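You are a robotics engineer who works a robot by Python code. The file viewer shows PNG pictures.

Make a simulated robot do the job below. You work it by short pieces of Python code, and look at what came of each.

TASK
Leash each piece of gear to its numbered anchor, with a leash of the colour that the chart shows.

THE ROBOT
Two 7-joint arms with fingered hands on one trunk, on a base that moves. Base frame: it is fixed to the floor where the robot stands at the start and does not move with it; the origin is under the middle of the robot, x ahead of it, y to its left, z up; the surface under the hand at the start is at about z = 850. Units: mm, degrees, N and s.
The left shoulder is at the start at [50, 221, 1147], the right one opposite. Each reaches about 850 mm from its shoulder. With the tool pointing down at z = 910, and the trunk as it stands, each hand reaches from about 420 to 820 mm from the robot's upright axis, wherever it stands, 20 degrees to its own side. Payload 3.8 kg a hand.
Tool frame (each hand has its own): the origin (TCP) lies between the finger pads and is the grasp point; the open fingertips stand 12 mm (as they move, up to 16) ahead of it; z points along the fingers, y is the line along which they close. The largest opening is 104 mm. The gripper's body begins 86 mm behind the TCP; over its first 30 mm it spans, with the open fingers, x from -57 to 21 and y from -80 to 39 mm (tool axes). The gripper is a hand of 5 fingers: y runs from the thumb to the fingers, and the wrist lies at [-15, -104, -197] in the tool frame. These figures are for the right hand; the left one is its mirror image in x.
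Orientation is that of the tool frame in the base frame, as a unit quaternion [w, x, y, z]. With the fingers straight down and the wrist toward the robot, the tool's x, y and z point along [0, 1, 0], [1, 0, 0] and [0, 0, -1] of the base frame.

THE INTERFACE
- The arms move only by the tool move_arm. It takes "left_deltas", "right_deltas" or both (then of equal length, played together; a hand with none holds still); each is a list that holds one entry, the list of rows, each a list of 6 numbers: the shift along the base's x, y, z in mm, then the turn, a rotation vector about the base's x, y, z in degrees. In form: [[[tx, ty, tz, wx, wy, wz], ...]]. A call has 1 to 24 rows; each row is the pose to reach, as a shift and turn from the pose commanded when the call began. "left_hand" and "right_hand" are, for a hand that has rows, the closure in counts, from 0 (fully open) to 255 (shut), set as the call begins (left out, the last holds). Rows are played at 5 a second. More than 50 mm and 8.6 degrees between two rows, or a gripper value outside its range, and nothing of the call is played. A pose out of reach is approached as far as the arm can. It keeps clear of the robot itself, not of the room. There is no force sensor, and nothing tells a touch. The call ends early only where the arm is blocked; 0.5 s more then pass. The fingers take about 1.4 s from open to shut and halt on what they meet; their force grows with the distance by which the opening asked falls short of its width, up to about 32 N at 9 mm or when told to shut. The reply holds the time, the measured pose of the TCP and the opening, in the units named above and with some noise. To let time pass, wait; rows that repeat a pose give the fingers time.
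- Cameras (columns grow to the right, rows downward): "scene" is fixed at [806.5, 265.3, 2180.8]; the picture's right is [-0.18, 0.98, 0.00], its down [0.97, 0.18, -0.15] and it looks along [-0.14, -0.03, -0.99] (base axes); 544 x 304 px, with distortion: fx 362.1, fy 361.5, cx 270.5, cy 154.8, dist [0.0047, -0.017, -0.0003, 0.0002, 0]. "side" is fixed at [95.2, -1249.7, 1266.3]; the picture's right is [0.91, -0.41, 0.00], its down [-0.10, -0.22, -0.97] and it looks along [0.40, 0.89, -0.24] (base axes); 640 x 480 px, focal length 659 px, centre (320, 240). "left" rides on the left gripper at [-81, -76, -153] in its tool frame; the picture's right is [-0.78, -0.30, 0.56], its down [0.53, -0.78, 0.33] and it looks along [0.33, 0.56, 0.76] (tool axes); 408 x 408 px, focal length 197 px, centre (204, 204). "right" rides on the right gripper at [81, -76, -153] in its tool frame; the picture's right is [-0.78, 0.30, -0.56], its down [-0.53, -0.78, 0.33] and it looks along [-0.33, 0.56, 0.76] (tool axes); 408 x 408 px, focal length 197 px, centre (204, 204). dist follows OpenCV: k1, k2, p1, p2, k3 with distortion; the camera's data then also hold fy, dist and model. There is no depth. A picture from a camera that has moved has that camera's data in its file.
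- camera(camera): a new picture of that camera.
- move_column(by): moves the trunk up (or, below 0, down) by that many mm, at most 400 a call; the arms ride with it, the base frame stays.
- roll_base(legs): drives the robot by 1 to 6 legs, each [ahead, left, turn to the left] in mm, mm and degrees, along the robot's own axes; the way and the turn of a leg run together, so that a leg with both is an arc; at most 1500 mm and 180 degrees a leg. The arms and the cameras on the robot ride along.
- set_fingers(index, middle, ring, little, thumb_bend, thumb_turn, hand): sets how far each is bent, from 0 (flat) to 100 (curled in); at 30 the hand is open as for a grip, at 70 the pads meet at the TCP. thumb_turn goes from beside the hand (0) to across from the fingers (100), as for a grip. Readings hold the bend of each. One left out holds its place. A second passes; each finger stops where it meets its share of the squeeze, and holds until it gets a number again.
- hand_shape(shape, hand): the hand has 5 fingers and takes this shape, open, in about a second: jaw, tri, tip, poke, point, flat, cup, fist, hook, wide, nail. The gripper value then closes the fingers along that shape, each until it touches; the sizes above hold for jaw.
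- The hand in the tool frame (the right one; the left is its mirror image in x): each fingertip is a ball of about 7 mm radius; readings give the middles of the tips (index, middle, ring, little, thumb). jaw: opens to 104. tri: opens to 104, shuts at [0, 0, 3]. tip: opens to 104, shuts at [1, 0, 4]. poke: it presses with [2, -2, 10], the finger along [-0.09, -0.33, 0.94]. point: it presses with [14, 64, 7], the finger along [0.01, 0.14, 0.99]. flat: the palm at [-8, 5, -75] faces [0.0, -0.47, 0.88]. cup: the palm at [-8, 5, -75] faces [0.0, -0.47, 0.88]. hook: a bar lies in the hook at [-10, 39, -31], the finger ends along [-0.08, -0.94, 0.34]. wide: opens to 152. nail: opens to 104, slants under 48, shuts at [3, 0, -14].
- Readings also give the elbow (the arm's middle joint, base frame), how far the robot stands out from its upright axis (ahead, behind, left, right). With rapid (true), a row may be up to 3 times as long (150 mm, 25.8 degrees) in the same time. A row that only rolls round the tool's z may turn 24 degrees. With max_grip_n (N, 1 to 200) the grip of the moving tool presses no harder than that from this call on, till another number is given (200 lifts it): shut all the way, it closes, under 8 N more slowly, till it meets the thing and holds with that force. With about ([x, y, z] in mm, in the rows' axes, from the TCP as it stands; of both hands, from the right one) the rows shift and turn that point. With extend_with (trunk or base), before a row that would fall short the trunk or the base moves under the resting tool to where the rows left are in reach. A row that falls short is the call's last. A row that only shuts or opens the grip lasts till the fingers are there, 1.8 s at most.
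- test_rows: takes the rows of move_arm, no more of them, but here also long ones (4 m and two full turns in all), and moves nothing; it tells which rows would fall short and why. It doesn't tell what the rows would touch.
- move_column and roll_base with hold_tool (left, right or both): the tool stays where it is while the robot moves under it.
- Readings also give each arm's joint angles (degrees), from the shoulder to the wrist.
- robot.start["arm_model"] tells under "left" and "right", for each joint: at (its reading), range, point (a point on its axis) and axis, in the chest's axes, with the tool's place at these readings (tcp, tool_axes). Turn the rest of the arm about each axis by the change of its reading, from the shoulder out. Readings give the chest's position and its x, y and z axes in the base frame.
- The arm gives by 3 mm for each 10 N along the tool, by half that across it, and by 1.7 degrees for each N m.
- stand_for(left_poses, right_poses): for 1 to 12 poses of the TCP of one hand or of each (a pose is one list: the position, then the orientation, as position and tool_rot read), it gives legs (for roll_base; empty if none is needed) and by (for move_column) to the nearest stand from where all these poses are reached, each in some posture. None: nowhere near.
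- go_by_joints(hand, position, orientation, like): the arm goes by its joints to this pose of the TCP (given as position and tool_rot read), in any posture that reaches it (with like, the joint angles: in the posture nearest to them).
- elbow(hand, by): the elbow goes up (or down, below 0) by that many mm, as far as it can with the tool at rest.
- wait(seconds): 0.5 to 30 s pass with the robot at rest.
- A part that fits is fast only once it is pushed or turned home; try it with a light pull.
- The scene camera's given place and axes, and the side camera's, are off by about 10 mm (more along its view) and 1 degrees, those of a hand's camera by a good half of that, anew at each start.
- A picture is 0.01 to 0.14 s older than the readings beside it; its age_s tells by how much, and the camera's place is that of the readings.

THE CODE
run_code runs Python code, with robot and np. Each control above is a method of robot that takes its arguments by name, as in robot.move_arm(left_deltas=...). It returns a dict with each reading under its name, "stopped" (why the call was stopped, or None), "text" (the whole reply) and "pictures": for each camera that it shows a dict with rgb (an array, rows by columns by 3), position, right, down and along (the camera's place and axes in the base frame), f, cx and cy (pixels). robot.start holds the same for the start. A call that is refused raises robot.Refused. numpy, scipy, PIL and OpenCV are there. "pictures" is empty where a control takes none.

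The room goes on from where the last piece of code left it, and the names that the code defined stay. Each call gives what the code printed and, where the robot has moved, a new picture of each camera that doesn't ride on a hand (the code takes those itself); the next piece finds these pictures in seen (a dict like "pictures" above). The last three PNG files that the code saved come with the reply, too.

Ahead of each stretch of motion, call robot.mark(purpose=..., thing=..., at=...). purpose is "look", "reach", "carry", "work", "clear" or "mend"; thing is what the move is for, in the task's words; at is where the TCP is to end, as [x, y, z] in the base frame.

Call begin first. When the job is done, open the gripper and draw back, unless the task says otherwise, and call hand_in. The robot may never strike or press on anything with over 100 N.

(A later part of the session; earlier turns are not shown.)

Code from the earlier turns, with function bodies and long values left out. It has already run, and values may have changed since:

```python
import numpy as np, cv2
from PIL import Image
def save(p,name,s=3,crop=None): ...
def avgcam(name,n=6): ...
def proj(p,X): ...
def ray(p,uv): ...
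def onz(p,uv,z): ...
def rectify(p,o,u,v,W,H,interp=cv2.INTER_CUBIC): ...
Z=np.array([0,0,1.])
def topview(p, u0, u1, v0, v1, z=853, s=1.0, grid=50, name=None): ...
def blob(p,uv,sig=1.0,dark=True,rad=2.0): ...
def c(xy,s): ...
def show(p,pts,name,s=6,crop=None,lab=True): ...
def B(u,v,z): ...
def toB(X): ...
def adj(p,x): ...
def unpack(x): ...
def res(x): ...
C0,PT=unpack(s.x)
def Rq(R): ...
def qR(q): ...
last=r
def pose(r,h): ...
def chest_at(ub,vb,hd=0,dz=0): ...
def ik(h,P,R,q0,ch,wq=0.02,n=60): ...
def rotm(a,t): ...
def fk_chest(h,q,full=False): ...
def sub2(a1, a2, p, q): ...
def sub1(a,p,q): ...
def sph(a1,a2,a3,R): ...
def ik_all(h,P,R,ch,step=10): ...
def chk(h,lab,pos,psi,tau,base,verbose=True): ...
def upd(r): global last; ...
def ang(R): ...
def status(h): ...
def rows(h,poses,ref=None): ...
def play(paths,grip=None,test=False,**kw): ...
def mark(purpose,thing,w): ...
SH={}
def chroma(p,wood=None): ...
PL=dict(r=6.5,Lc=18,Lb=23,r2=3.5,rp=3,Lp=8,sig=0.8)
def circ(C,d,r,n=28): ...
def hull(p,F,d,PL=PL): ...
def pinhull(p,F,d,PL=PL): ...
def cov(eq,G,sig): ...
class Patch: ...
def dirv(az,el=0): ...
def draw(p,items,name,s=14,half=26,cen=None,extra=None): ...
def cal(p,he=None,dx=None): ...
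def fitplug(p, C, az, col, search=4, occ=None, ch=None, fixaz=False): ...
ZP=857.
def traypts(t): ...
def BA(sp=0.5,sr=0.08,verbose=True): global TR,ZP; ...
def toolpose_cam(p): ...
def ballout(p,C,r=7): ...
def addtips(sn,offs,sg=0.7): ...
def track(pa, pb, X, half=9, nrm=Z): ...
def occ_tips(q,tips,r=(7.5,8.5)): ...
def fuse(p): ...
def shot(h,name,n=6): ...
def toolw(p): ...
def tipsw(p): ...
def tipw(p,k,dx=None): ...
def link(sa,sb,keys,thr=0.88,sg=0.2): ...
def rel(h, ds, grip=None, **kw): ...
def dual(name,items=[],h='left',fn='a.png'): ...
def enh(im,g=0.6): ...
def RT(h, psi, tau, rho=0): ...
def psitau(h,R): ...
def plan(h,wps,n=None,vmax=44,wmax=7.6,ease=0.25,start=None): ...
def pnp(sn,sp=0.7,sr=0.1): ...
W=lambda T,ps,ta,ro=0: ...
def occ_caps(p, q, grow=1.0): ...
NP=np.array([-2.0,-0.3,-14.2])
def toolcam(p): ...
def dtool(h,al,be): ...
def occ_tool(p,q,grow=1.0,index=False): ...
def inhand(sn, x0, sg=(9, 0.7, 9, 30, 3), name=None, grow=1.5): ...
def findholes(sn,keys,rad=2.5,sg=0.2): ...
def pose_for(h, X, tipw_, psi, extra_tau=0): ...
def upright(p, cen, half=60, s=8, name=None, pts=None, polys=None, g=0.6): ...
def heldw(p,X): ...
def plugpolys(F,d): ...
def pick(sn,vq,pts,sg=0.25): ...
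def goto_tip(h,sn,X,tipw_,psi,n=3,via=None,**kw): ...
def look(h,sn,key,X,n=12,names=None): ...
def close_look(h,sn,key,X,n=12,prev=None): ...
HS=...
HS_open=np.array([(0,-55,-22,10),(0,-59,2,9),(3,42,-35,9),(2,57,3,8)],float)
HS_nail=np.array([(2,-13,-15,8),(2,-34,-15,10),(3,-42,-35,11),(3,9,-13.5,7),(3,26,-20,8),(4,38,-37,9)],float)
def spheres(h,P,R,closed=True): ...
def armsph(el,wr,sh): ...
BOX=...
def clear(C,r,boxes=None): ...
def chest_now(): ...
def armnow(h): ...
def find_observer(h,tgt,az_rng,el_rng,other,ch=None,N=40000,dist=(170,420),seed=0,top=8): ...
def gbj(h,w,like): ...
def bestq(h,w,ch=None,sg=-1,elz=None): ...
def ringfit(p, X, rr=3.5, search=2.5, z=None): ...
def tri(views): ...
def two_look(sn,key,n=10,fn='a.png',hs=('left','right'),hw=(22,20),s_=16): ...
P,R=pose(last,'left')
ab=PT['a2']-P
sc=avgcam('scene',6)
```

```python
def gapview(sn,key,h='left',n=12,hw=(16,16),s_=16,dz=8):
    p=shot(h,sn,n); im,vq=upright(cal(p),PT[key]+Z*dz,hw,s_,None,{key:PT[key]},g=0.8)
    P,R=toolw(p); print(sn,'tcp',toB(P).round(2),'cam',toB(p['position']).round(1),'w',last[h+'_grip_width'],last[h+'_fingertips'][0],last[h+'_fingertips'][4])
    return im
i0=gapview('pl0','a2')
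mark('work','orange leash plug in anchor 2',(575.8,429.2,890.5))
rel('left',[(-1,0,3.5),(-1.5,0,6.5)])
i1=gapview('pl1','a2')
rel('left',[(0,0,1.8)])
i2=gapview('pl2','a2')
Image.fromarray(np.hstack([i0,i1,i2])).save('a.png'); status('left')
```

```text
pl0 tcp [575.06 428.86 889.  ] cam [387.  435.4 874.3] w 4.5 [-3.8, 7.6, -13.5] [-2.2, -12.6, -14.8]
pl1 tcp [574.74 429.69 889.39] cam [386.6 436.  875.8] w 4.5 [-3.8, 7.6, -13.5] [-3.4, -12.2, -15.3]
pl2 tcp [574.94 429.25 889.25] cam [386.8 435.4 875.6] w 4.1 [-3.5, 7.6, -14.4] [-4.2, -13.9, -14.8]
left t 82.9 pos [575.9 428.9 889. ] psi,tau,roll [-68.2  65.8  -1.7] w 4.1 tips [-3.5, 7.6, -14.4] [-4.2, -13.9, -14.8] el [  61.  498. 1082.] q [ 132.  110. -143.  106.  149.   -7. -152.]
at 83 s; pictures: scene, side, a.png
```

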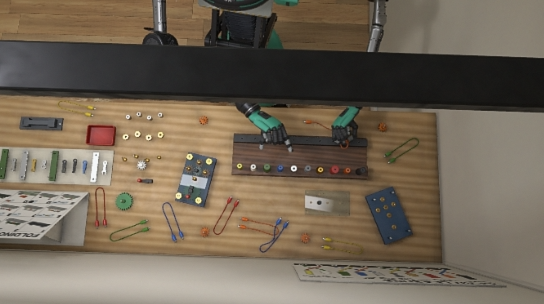

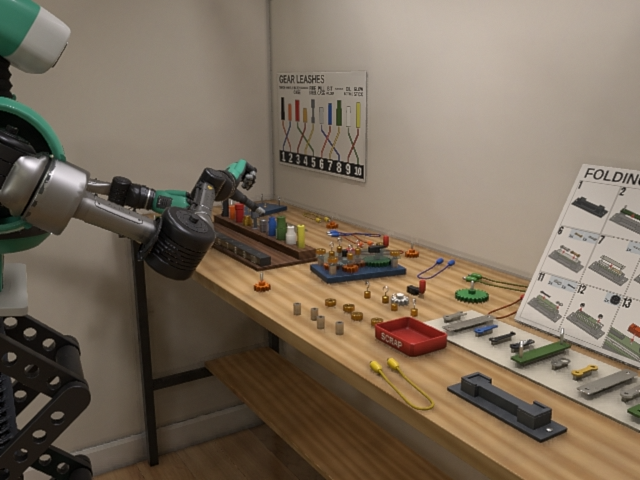

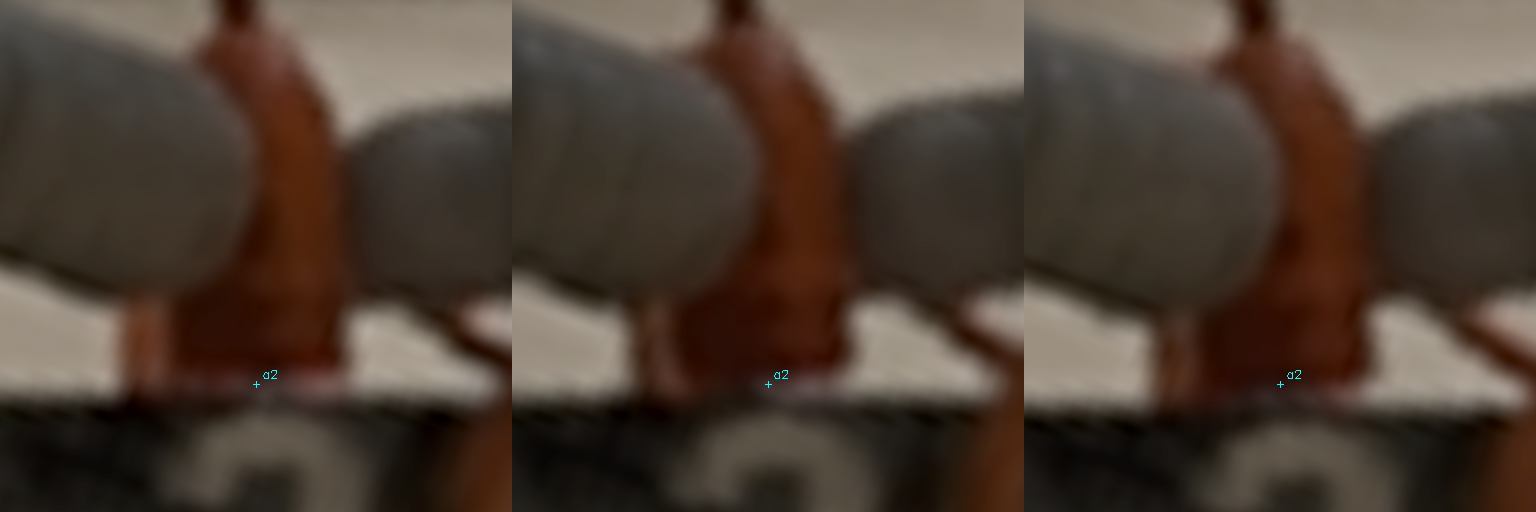

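```python
print(HS,HS_nail,HS_open,PL)
def scn(n=8):
    return cal(dict(avgcam('scene',n),hand='scene'))
def sid(n=8):
    return cal(dict(avgcam('side',n),hand='side'))
S=scn()
C,az,e=fitplug(S,B(495,285,ZP),-92,'o',3); print(toB(C),az,e)
q=cal(SH['pl2']); 
topview(S,420,720,180,560,860,3,50,'a.png')
ch=chest_now()
for lab,w in [('pick',(495,285,872,-2,-25,0)),('pick hi',(480,300,960,-10,-10,0)),('g1 0',(672,485,960,0,66,0)),('g1 -25',(672,485,960,-25,66,0)),('g1 -45',(672,485,960,-45,66,0)),('g1 -70',(672,485,960,-70,66,0))]:
    for sg in(-1,1):
        b=bestq('left',w,ch,sg)
        print(lab,sg,None if b is None else (b[0].round(),round(b[1]),b[2].round(),b[3].round()), 'clear',round(clear(*spheres('left',B(*w[:3]),RT('left',*w[3:])),BOX[1:])))
```

```text
[[ -17.   10.  -88.   25.]
 [ -40.   10.  -85.   20.]
 [   5.   15.  -85.   20.]
 [ -17.  -20. -105.   25.]
 [ -40.  -20. -103.   20.]
 [   5.  -20. -103.   22.]
 [ -15.  -62. -138.   42.]
 [ -15.  -85. -170.   38.]
 [ -15. -104. -197.   48.]
 [  84.  -82. -161.   20.]
 [  50.  -76. -155.   10.]
 [   5.  -42.  -85.   17.]
 [   3.  -48.  -55.   13.]
 [   5.   30.  -70.   10.]
 [ -10.   15.  -35.   12.]
 [ -27.   12.  -42.   12.]
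 [ -42.    8.  -48.   12.]
 [ -10.   30.  -45.   10.]
 [ -27.   27.  -50.   10.]
 [ -42.   22.  -55.   10.]] [[  2.  -13.  -15.    8. ]
 [  2.  -34.  -15.   10. ]
 [  3.  -42.  -35.   11. ]
 [  3.    9.  -13.5   7. ]
 [  3.   26.  -20.    8. ]
 [  4.   38.  -37.    9. ]] [[  0. -55. -22.  10.]
 [  0. -59.   2.   9.]
 [  3.  42. -35.   9.]
 [  2.  57.   3.   8.]] {'r': 6.0, 'Lc': 17, 'Lb': 22.3, 'r2': 2.4, 'rp': 3, 'Lp': 9, 'sig': 1.2}
[483.82 288.61 856.93] -91.62823800846914 0.02026579902699765
pick -1 (array([-21.,  62.,  26., 118.,  74., -53.,  25.]), 26, array([  79.,  479., 1026.]), array([ 394.,  386., 1044.])) clear 11
pick 1 (array([ -27.,   67.,   28.,  118., -103.,   48., -153.]), 19, array([  81.,  489., 1050.]), array([ 394.,  386., 1044.])) clear 11
pick hi -1 (array([-10.,  62.,  32., 125.,  71., -76.,  20.]), 19, array([ 103.,  478., 1024.]), array([ 386.,  366., 1152.])) clear 95
pick hi 1 (array([ -27.,   71.,   44.,  125., -103.,   67., -157.]), 15, array([  93.,  496., 1074.]), array([ 386.,  366., 1152.])) clear 95
g1 0 -1 (array([ 53.,  54., -41.,  82.,  -5., -77.,   4.]), 38, array([ 256.,  416., 1032.]), array([ 568.,  311., 1054.])) clear 16
g1 0 1 (array([ 43.,   7.,  20.,  82., 133.,  57., 142.]), 30, array([274., 232., 928.]), array([ 568.,  311., 1054.])) clear 16
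g1 -25 -1 (array([ 28.,  64., -17.,  95.,   6., -52., -10.]), 49, array([ 187.,  458., 1028.]), array([ 504.,  371., 1054.])) clear 16
g1 -25 1 None clear 16
g1 -45 -1 (array([ 10.,  64.,   4.,  95.,  34., -31., -42.]), 49, array([ 149.,  470., 1025.]), array([ 475.,  436., 1054.])) clear 16
g1 -45 1 (array([  12.,   55.,   10.,   95., -144.,   36.,  125.]), 20, array([153., 447., 988.]), array([ 475.,  436., 1054.])) clear 16
g1 -70 -1 (array([  10.,   64.,   10.,   81.,  104.,  -35., -120.]), 52, array([ 149.,  471., 1027.]), array([ 473.,  524., 1054.])) clear 14
g1 -70 1 (array([ 10.,  64.,  10.,  81., -76.,  35.,  60.]), 63, array([ 149.,  471., 1027.]), array([ 473.,  524., 1054.])) clear 14
at 83 s; pictures: a.png
```

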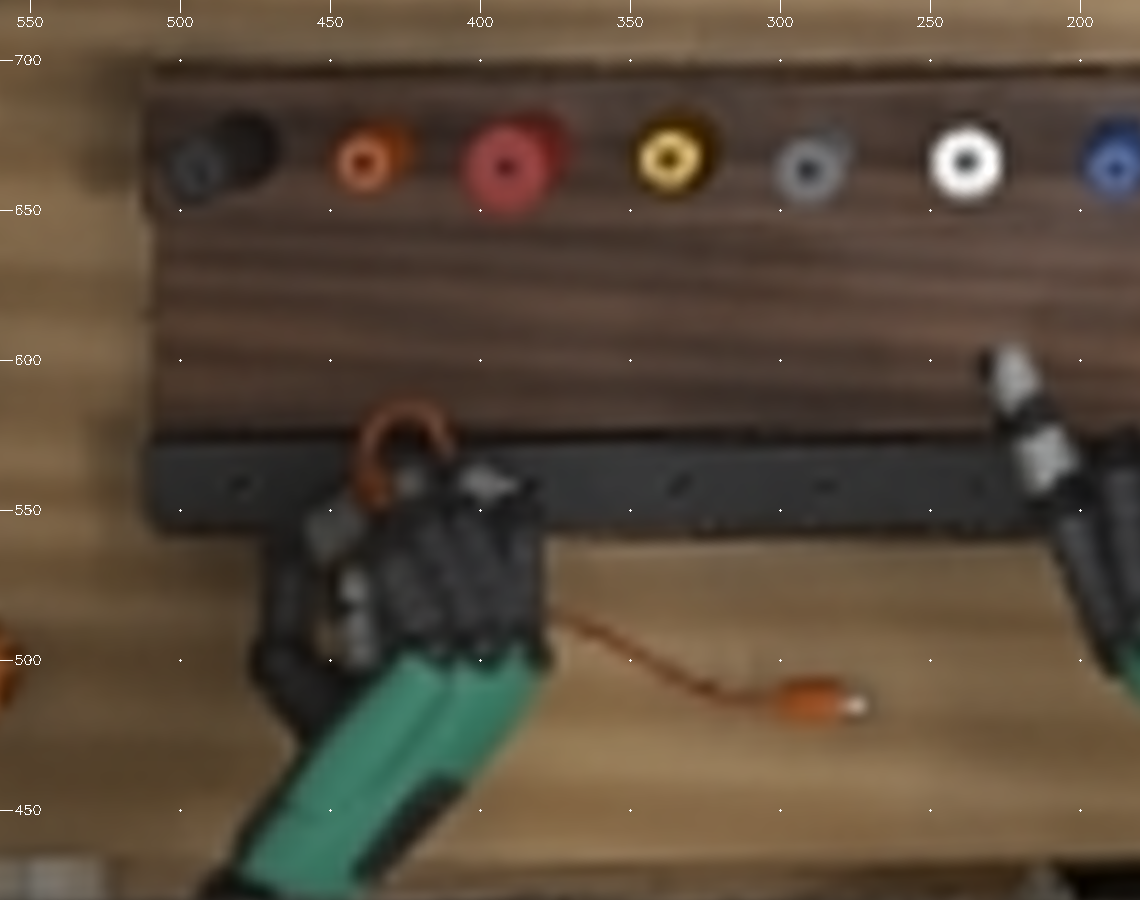

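```python
def hclear(h,path,boxes=None,closed=True):
    return np.array([clear(*spheres(h,P,R,closed),boxes) for P,R in path])
wl=(500,400,1040,-55,45,0); wr=(500,-150,1090,62,0,0)
mark('clear','orange leash plug in anchor 2',wl)
rel('left',[(0,0,0)],grip=210)
i0=gapview('pl3','a2')
status('left')
P,R=pose(last,'left'); p0=toB(P); zb=toB(R[:,2]); print(zb)
pl=plan('left',[tuple(p0-zb*22+[0,0,4])+(-68,66,-1),tuple(p0-zb*50+[0,0,40])+(-66,62,0),wl],n=12)
pr=plan('right',[(570,90,1040,76,40,-22),wr],n=len(pl))
print(hclear('left',pl).round(),hclear('right',pr,None,False).round(),len(pl),len(pr))
play({'left':pl,'right':pr},test=True)
Image.fromarray(i0).save('a.png')
```

```text
pl3 tcp [574.03 429.22 889.75] cam [385.9 435.  876.1] w 18.4 [-3.2, 17.0, -13.9] [-3.2, -16.8, -15.1]
left t 84.4 pos [574.6 428.9 890. ] psi,tau,roll [-68.1  65.8  -1.8] w 18.4 tips [-3.2, 17.0, -13.9] [-3.2, -16.8, -15.1] el [  61.  498. 1082.] q [ 131.  110. -143.  106.  149.   -7. -152.]
[ 0.85  0.33 -0.41]
[  2.   8.  24.  45.  67.  89. 110. 129. 144. 157. 163. 164.] [ 39.  54.  83. 111. 134. 147. 166. 175. 178. 180. 180. 180.] 12 12
12 rows: every row is in reach
at 84 s; pictures: scene, side, a.png
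```

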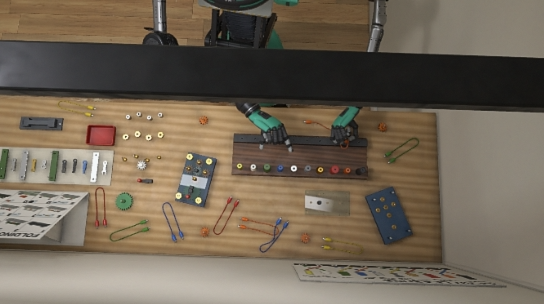

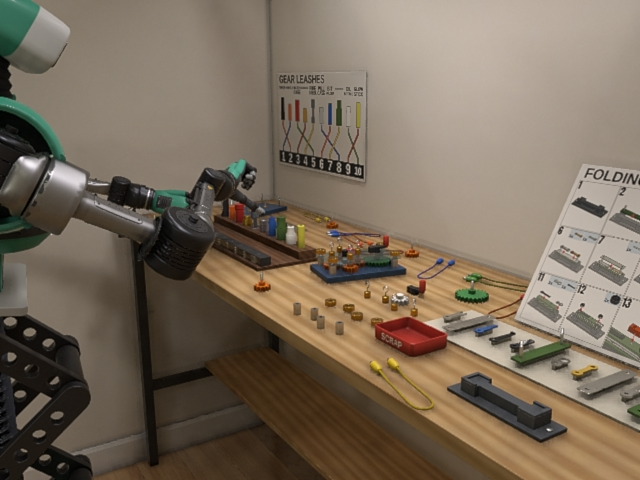

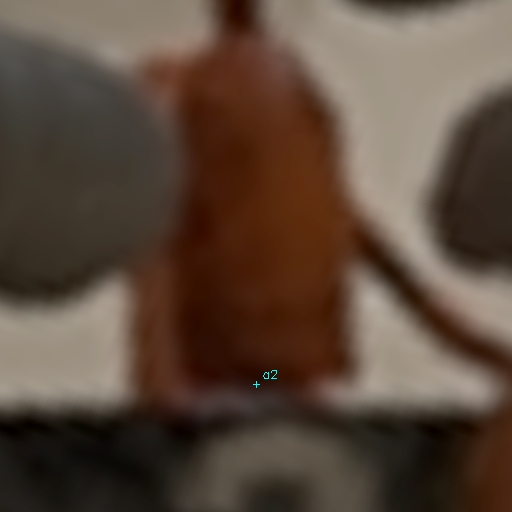

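```python
two_look('c2_1','a2',20,'a.png',hw=(26,22),s_=14)
p=SH['c2_1l']; q=cal(p); uv=proj(q,PT['a2']+Z*10); print(uv)
x0,y0=np.round(uv).astype(int)-22
Image.fromarray(cv2.resize(enh(p['rgb'][y0:y0+44,x0:x0+44],0.6),None,fx=20,fy=20,interpolation=cv2.INTER_NEAREST)).save('b.png')
```

```text
[201.87 238.01]
at 84 s; pictures: a.png, b.png
```

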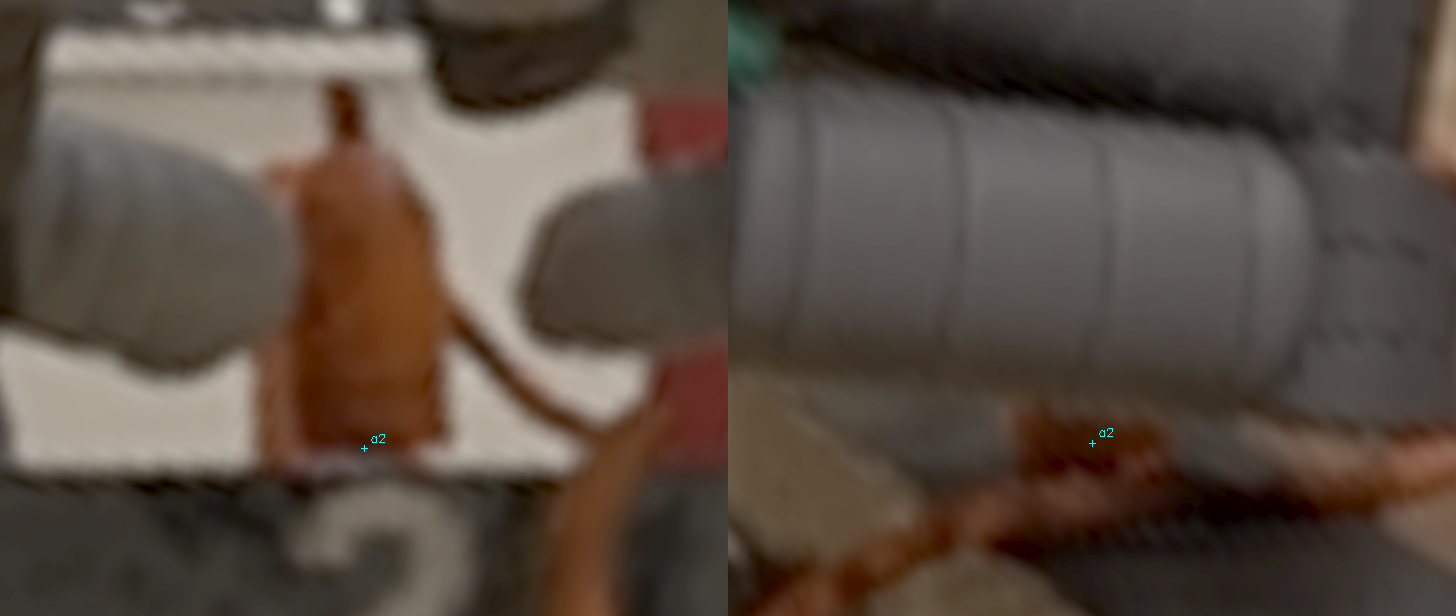

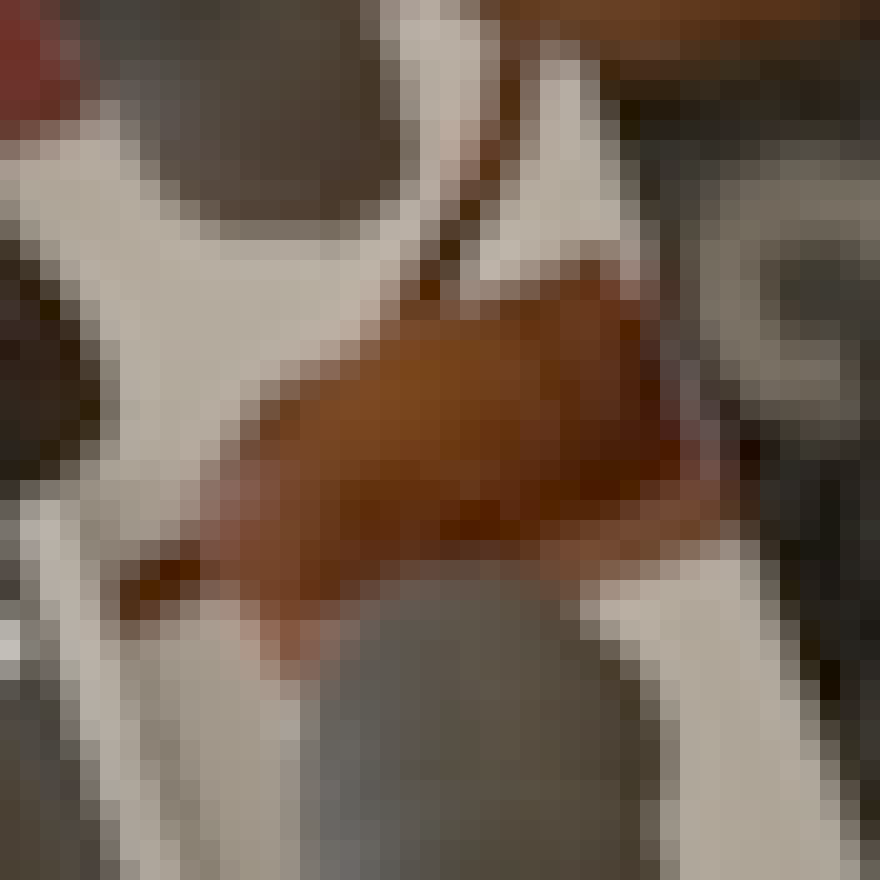

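```python
mark('mend','orange leash plug in anchor 2',(574,428,888))
rel('left',[(0,0,0)],grip=255,max_grip_n=28)
i0=gapview('pl4','a2',dz=12)
P,R=toolw(SH['pl4']); ab=[float(x) for x in PT['a2']-Z*3-P]
rel('left',[(0,0,0,2,0,0),(0,0,0,4,0,0)],about=ab)
i1=gapview('pl5','a2',dz=12)
Image.fromarray(np.hstack([i0,i1])).save('a.png'); status('left')
print(toB(np.mean(tipsw(SH['pl5']),0)),toB(PT['a2']))
```

```text
pl4 tcp [574.03 429.23 889.96] cam [385.9 435.1 876.2] w 6.4 [-4.3, 7.6, -13.9] [-2.7, -13.3, -15.5]
pl5 tcp [574.12 429.45 889.78] cam [386.  436.4 876.3] w 4.3 [-5.1, 9.1, -12.9] [-1.7, -11.8, -14.2]
left t 86.4 pos [574.5 429.6 890. ] psi,tau,roll [-68.2  67.4   1.8] w 4.3 tips [-5.1, 9.1, -12.9] [-1.7, -11.8, -14.2] el [  64.  500. 1091.] q [ 127.  108. -140.  107.  147.   -4. -151.]
[560.82 425.5  891.92] [562.79 427.09 880.66]
at 86 s; pictures: scene, side, a.png
```

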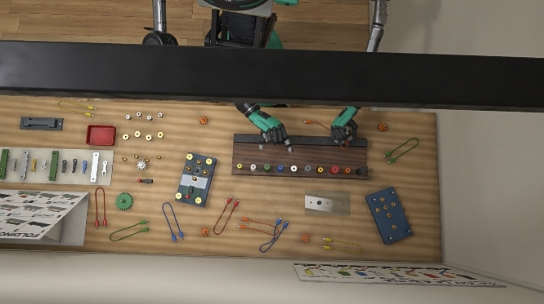

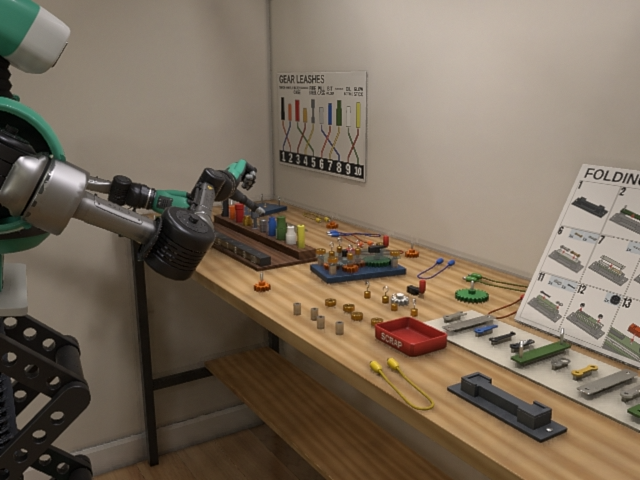

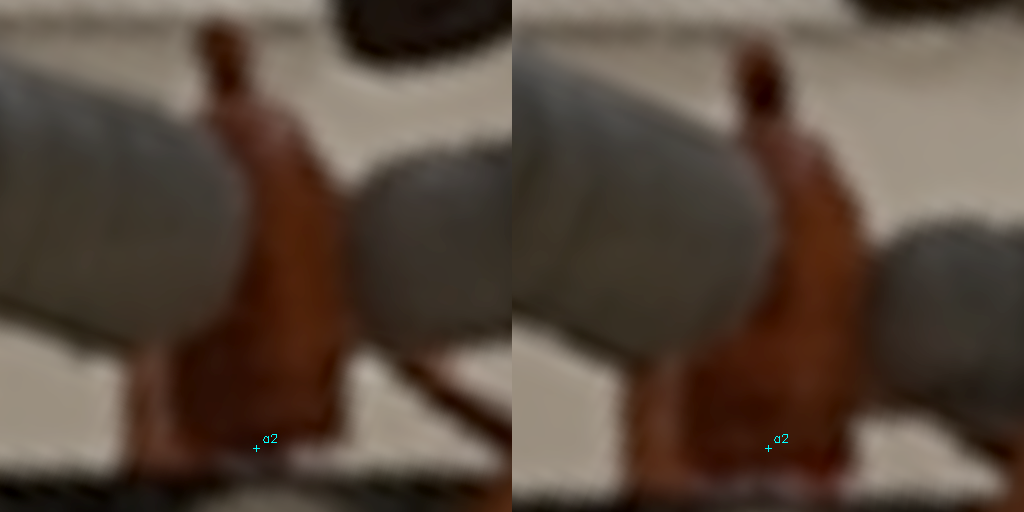

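```python
def pushdir(h):
    z=toB(pose(last,h)[1][:,2]); hz=np.r_[z[:2],0]; c_=-z[2]; s_=np.linalg.norm(hz)
    return hz/s_*(0.15*s_*c_)/(0.3*c_**2+0.15*s_**2)+[0,0,-1]
d=pushdir('left'); print(d)
mark('work','orange leash plug in anchor 2',(574,429,888))
rel('left',[tuple(d*1.5),tuple(d*3),tuple(d*4)])
i2=gapview('pl6','a2',dz=8,n=16)
i1=upright(cal(SH['pl5']),PT['a2']+Z*8,(16,16),16,None,None,g=0.8)[0]
Image.fromarray(np.hstack([i1,i2])).save('a.png'); status('left')
```

```text
[ 0.29  0.12 -1.  ]
pl6 tcp [573.95 428.99 888.04] cam [385.8 435.9 874.4] w 3.2 [-3.5, 8.2, -13.7] [-1.4, -11.4, -14.4]
left t 87.5 pos [575.  428.7 888.3] psi,tau,roll [-68.2  67.4   1.8] w 3.2 tips [-3.5, 8.2, -13.7] [-1.4, -11.4, -14.4] el [  66.  499. 1086.] q [ 130.  109. -142.  107.  136.   -4. -142.]
at 88 s; pictures: scene, side, a.png
```

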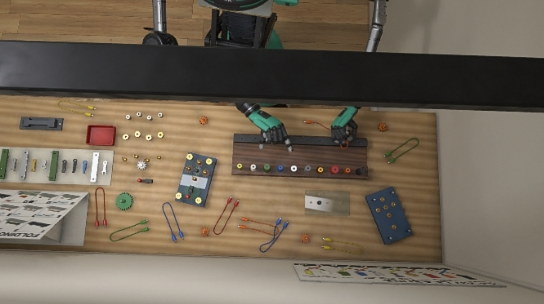

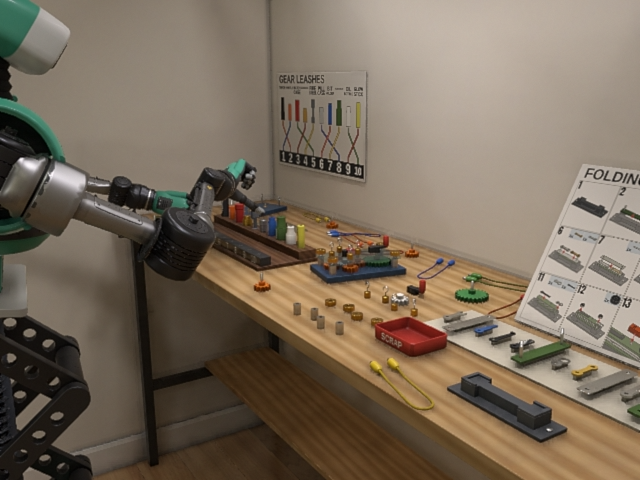

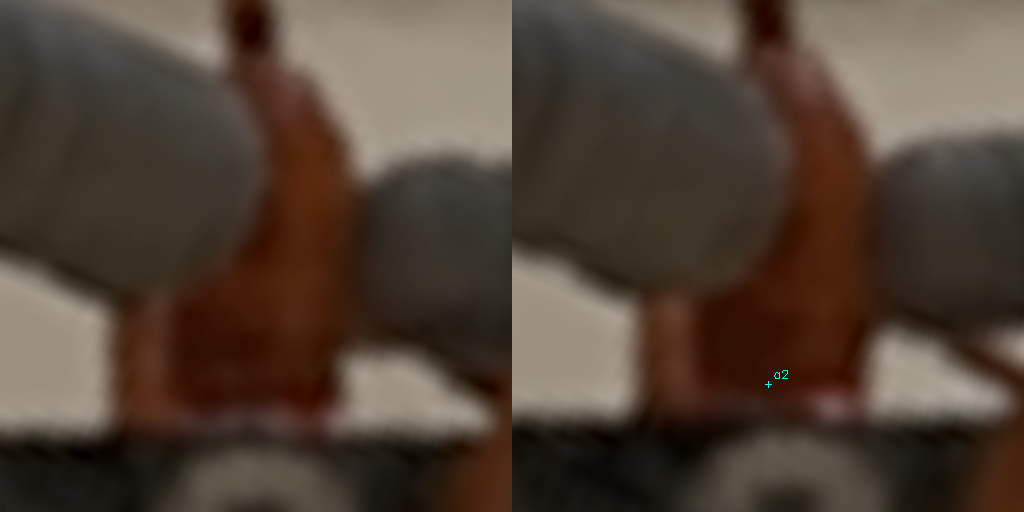

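```python
e1=np.r_[d[:2],0]; e1/=np.linalg.norm(e1); e2=np.cross([0,0,1.],e1)
rel('left',[tuple(d*2+e1*1.3),tuple(d*2.5+e2*1.0),tuple(d*2.5-e1*1.3),tuple(d*2.5-e2*1.0),tuple(d*2.5)])
i3=gapview('pl7','a2',dz=8,n=16)
Image.fromarray(np.hstack([i2,i3])).save('a.png'); status('left')
upright(cal(SH['pl7']),PT['a3']+Z*0,(70,22),10,'b.png',{k:PT[k] for k in('a2','a3','a4')},g=0.6);
```

```text
pl7 tcp [574.9  429.29 888.3 ] cam [386.8 436.3 874.2] w 2.6 [-3.8, 7.3, -12.8] [-1.4, -11.4, -14.4]
left t 88.7 pos [575.4 428.9 888.2] psi,tau,roll [-68.2  67.5   1.8] w 2.6 tips [-3.8, 7.3, -12.8] [-1.4, -11.4, -14.4] el [  63.  497. 1087.] q [ 130.  109. -142.  107.  136.   -4. -142.]
at 89 s; pictures: scene, side, a.png, b.png
```

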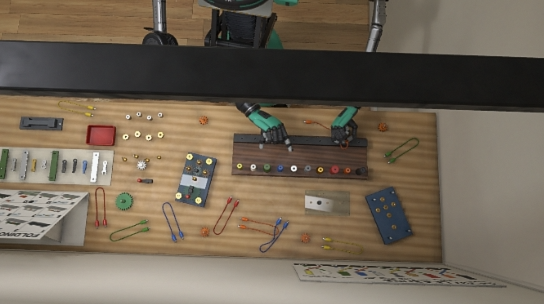

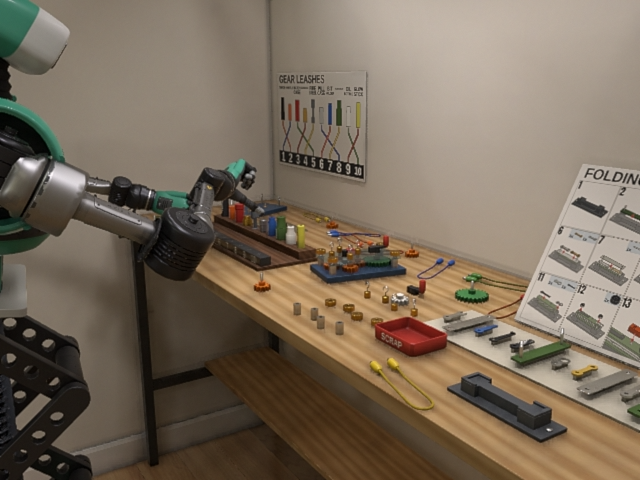

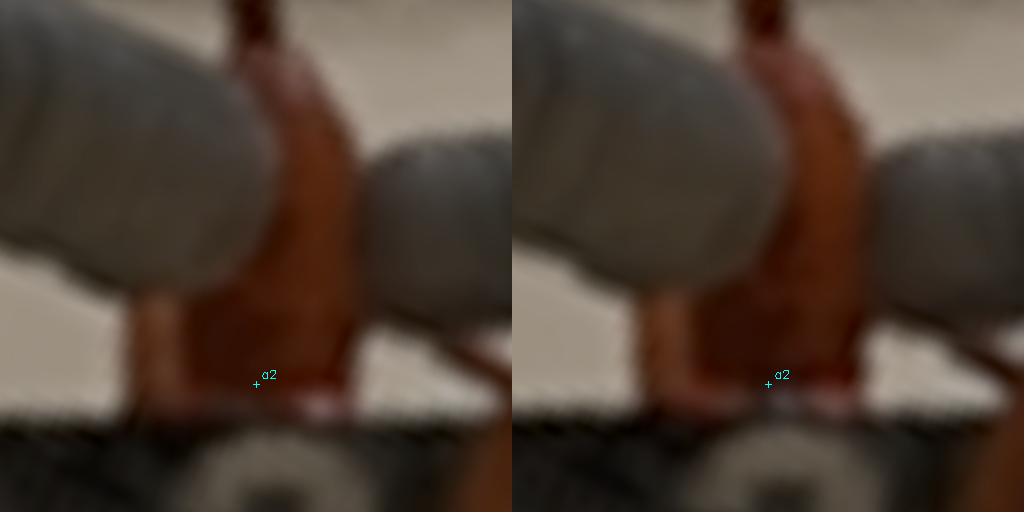

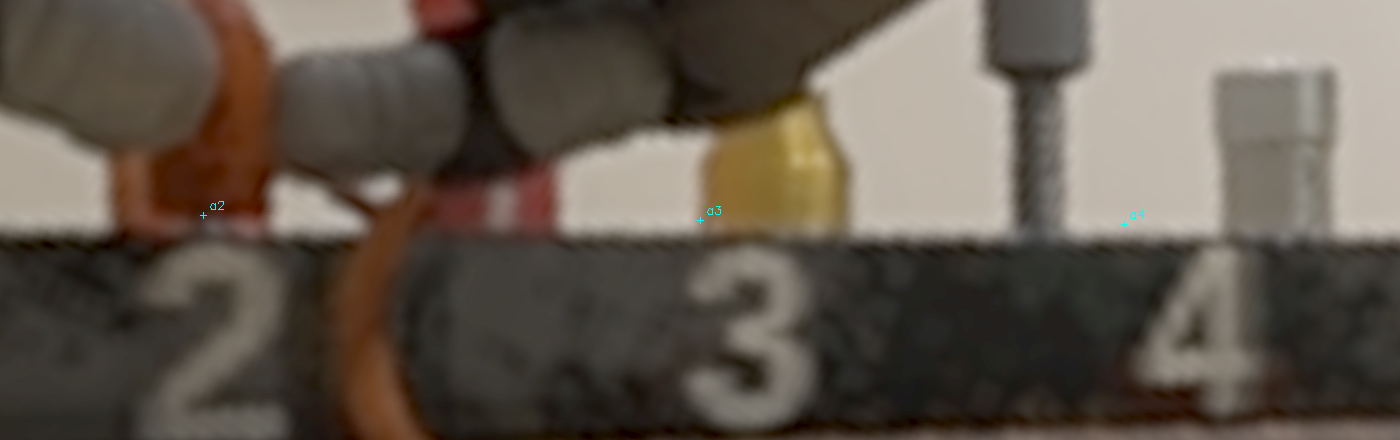

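```python
rel('left',[tuple(-d*4),tuple(-d*7.5)])
i4=gapview('pl8','a2',dz=8,n=16)
Image.fromarray(np.hstack([i3,i4])).save('a.png'); status('left')
```

```text
pl8 tcp [574.95 430.01 890.74] cam [386.8 437.1 877.4] w 2.4 [-4.2, 7.3, -12.5] [-2.4, -11.6, -15.3]
left t 89.7 pos [575.8 430.1 890.9] psi,tau,roll [-68.3  67.3   1.9] w 2.4 tips [-4.2, 7.3, -12.5] [-2.4, -11.6, -15.3] el [  66.  501. 1087.] q [ 128.  109. -140.  108.  136.   -4. -141.]
at 90 s; pictures: scene, side, a.png
```

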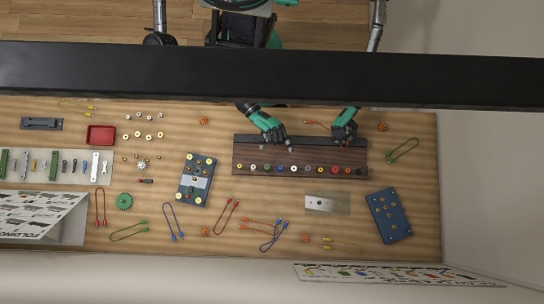

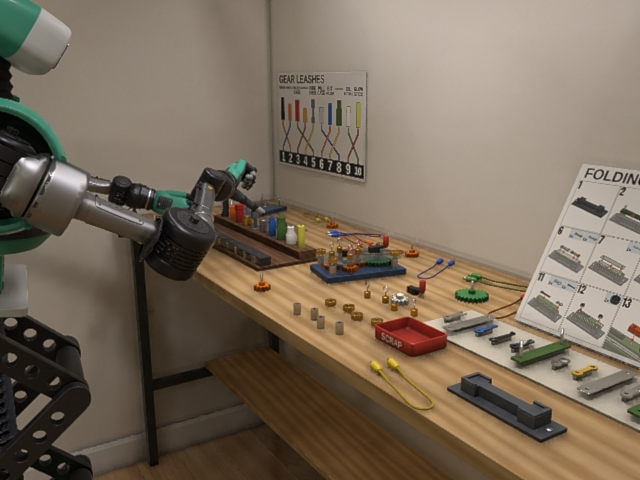

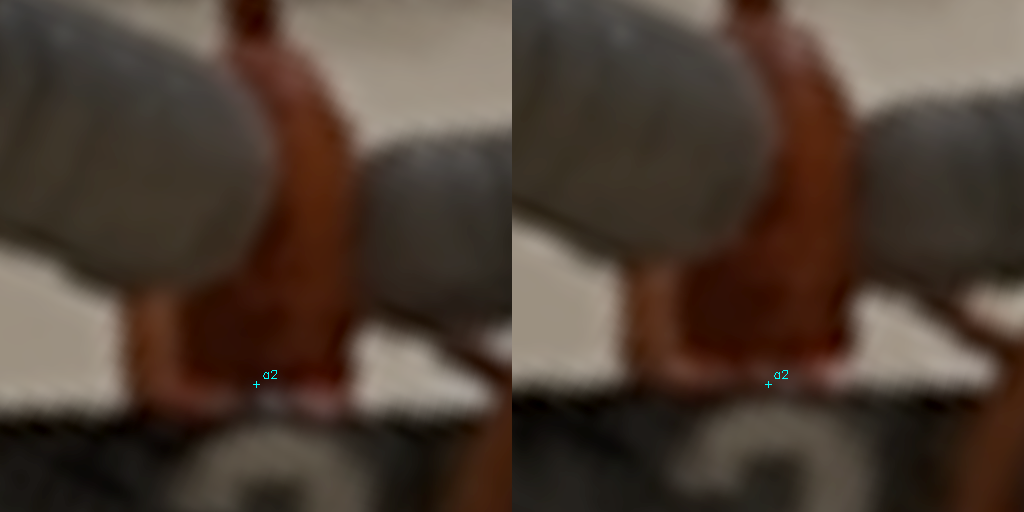

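```python
mark('clear','orange leash plug in anchor 2',wl)
rel('left',[(0,0,-0.5)],grip=208)
P,R=pose(last,'left'); p0=toB(P); zb=toB(R[:,2])
pl=plan('left',[tuple(p0-zb*22+[0,0,4])+(-68,66,1),tuple(p0-zb*50+[0,0,40])+(-66,62,0),wl],n=12)
pr=plan('right',[(570,90,1040,76,40,-22),wr],n=len(pl))
play({'left':pl,'right':pr})
status('left'); status('right')
p=shot('left','c2_2',8)
Image.fromarray(cv2.resize(p['rgb'],None,fx=2,fy=2,interpolation=cv2.INTER_CUBIC)).save('a.png')
def jpath(h,q1,ch=None,n=21,boxes=None):
    ch=chest_now() if ch is None else ch; q0=np.array(last[h+'_joint angles']); out=[]
    for t in np.linspace(0,1,n):
        P,R,pts,_=fk_chest(h,q0+(q1-q0)*t,True); P=ch[0]+ch[1]@P; R=ch[1]@R; pts=ch[0]+pts@ch[1].T
        out.append(np.r_[toB(P),clear(*spheres(h,P,R),boxes),clear(*armsph(pts[3],pts[5],pts[1]),boxes)])
    return np.array(out)
w1=(484,292,960,-2,-25,0); b=bestq('left',w1); print(b); print(jpath('left',b[0]).round())
```

```text
left t 94.2 pos [ 499.   400.3 1039.2] psi,tau,roll [-54.9  45.3   0. ] w 19.1 tips [-2.5, 16.4, -13.5] [-3.6, -18.3, -15.3] el [  41.  432. 1339.] q [ 34. 138. -44. 128. 149.  -5. -88.]
right t 94.2 pos [ 499.9 -150.7 1089.9] psi,tau,roll [61.9 -0.  -0.1] w 104.2 tips [0.1, 57.9, 2.0] [-0.2, -59.7, 2.7] el [ 221. -436. 1158.] q [ 98.  44. -67.  94. 103. -77. -17.]
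(array([-20.77,  63.19,  40.  , 122.13,  80.89, -65.7 ,  28.03]), np.float64(21.867626184010987), array([  81.81,  483.04, 1034.75]), array([ 383.01,  392.55, 1132.49]))
[[ 499.  399. 1040.  164.  268.]
 [ 503.  362. 1025.  150.  259.]
 [ 505.  328. 1012.  138.  250.]
 [ 503.  297. 1001.  129.  242.]
 [ 499.  268.  993.  122.  235.]
 [ 495.  243.  986.  118.  228.]
 [ 490.  222.  981.  116.  223.]
 [ 485.  204.  978.  116.  217.]
 [ 481.  189.  976.  116.  213.]
 [ 478.  179.  976.  118.  209.]
 [ 476.  171.  976.  119.  206.]
 [ 475.  167.  977.  120.  204.]
 [ 475.  167.  978.  120.  202.]
 [ 476.  170.  979.  120.  201.]
 [ 478.  177.  979.  119.  201.]
 [ 481.  187.  979.  117.  201.]
 [ 484.  201.  978.  114.  203.]
 [ 486.  218.  975.  110.  205.]
 [ 487.  240.  972.  106.  207.]
 [ 487.  264.  967.  100.  211.]
 [ 484.  292.  960.   93.  215.]]
at 94 s; pictures: scene, side, a.png
```

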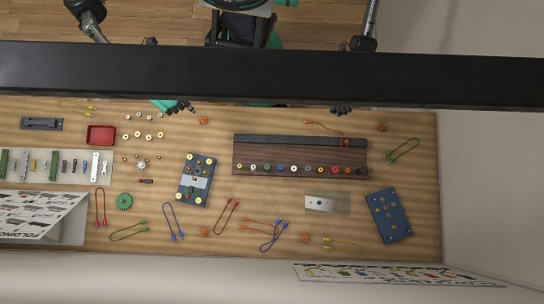

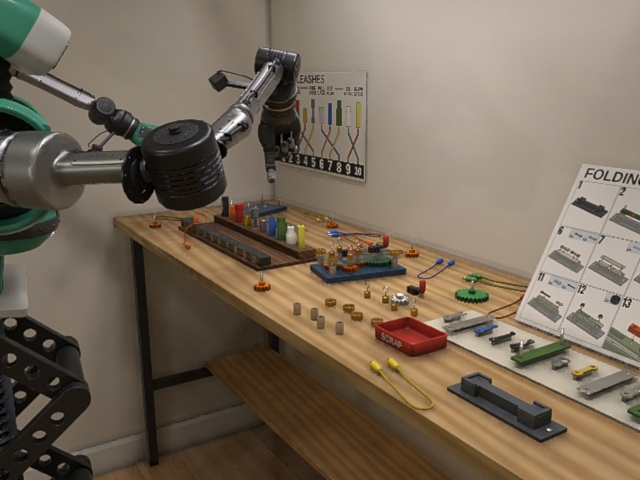

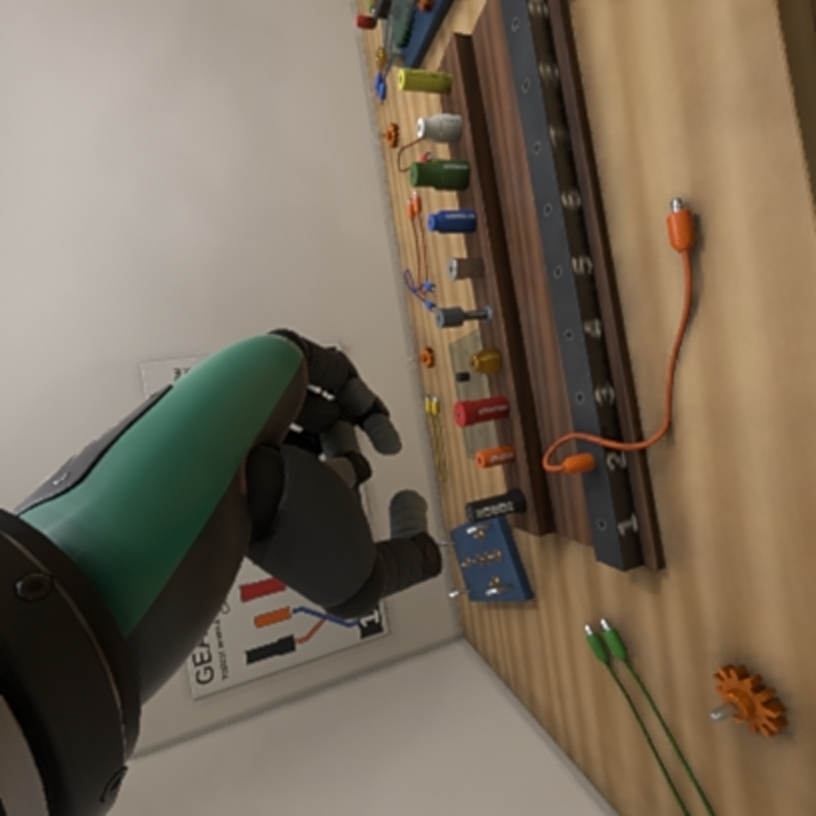

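```python
C,az,e=fitplug(cal(SH['c2_2']),B(483.8,288.6,ZP),-91.6,'o',3); print(toB(C),az,e)
def grasp_w(h,C,az,zt=858.0,s=-2.5,tau=-25,dz=0):
    psi=az+90 if h=='left' else az-90; psi=(psi+180)%360-180
    R=RT(h,psi,tau); n_=NP*[1 if h=='left' else -1,1,1]
    T=C+s*dirv(az); T[2]=zt+dz
    return tuple(toB(T-R@n_))+(psi,tau,0)
w1=grasp_w('left',C,az,dz=70); print(np.round(w1,1)); b=bestq('left',w1); print(b[0].round(),b[2].round()); print(jpath('left',b[0])[:,3].round())
mark('reach','second plug of the orange leash',grasp_w('left',C,az))
r=gbj('left',w1,b[0]); status('left')
p=shot('left','c2_3',8); q=cal(p)
C2,az2,e=fitplug(q,C,az,'o',3); print(toB(C2),az2,e)
i0=draw(q,[(C2+9*dirv(az2),dirv(az2))],None,12,34)
Image.fromarray(np.hstack([cv2.resize(p['rgb'],None,fx=2,fy=2,interpolation=cv2.INTER_CUBIC),i0])).save('a.png')
```

```text
[483.76 288.32 856.93] -91.15913517491545 0.05100297782615146
[484.  286.6 914.3  -1.2 -25.    0. ]
[-21.  60.  34. 122.  75. -61.  27.] [  72.  476. 1018.]
[164. 148. 134. 123. 115. 109. 105. 103. 102. 101. 101. 100.  98.  96.  92.  88.  82.  76.  68.  59.  51.]
left t 97.2 pos [483.  287.2 912.3] psi,tau,roll [ -1.2 -24.9   0.1] w 19.1 tips [-2.5, 16.4, -13.5] [-3.6, -18.3, -15.3] el [  73.  476. 1020.] q [-21.  60.  34. 122.  75. -61.  27.]
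[505.41 282.11 856.93] 0.16106290423765734 0.25280979891782696
at 97 s; pictures: scene, side, a.png
```

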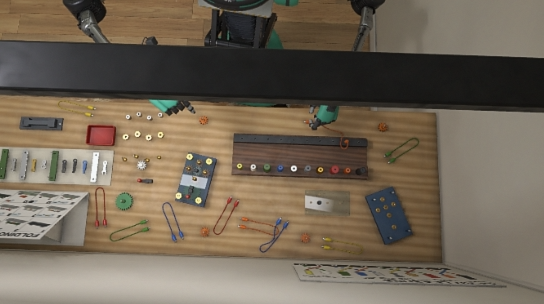

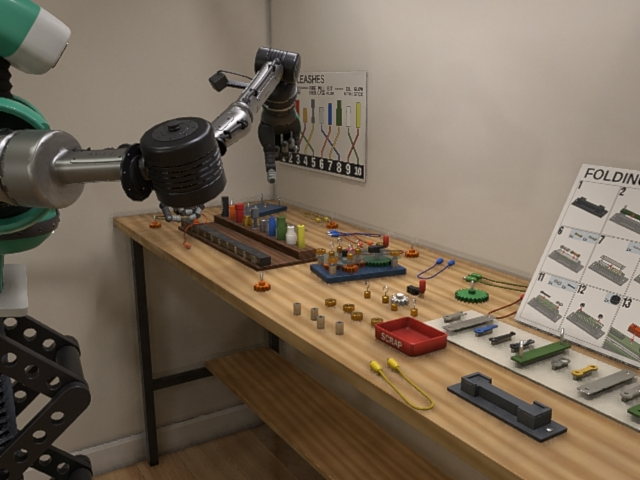

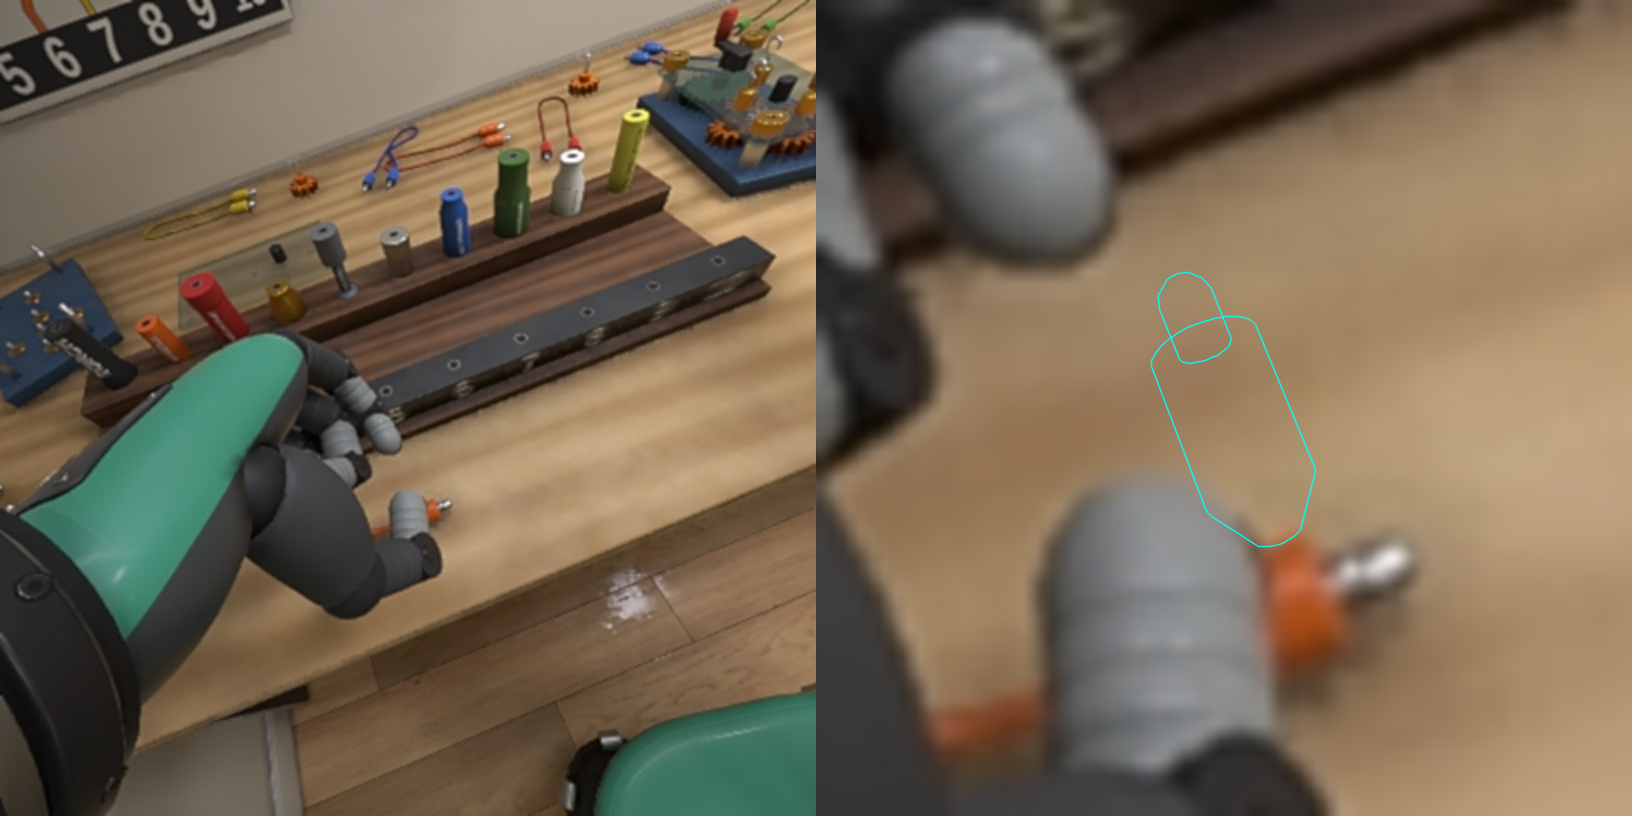

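```python
findholes('c2_3',['a5','a6','a7','a8','a9','a10']); pnp('c2_3'); q=cal(SH['c2_3'])
C2,az2,e=fitplug(q,C,az,'o',0,occ=occ_caps(SH['c2_3'],q,1.5),fixaz=True); print(toB(C2),az2,e)
i0=draw(q,[(C+9*dirv(az),dirv(az))],None,18,22)
show(q,{k:proj(q,PT[k]) for k in PT if k[0] in 'ag' and k[1].isdigit()},'b.png',4,(10,40,408,220))
Image.fromarray(i0).save('a.png')
```

```text
pnp c2_3 6 [-0.15  0.42  0.47  0.   -0.01  0.01] rms 0.08 {}
[484.1  288.85 856.93] -91.15605384800399 0.05054111580556493
at 97 s; pictures: b.png, a.png
```

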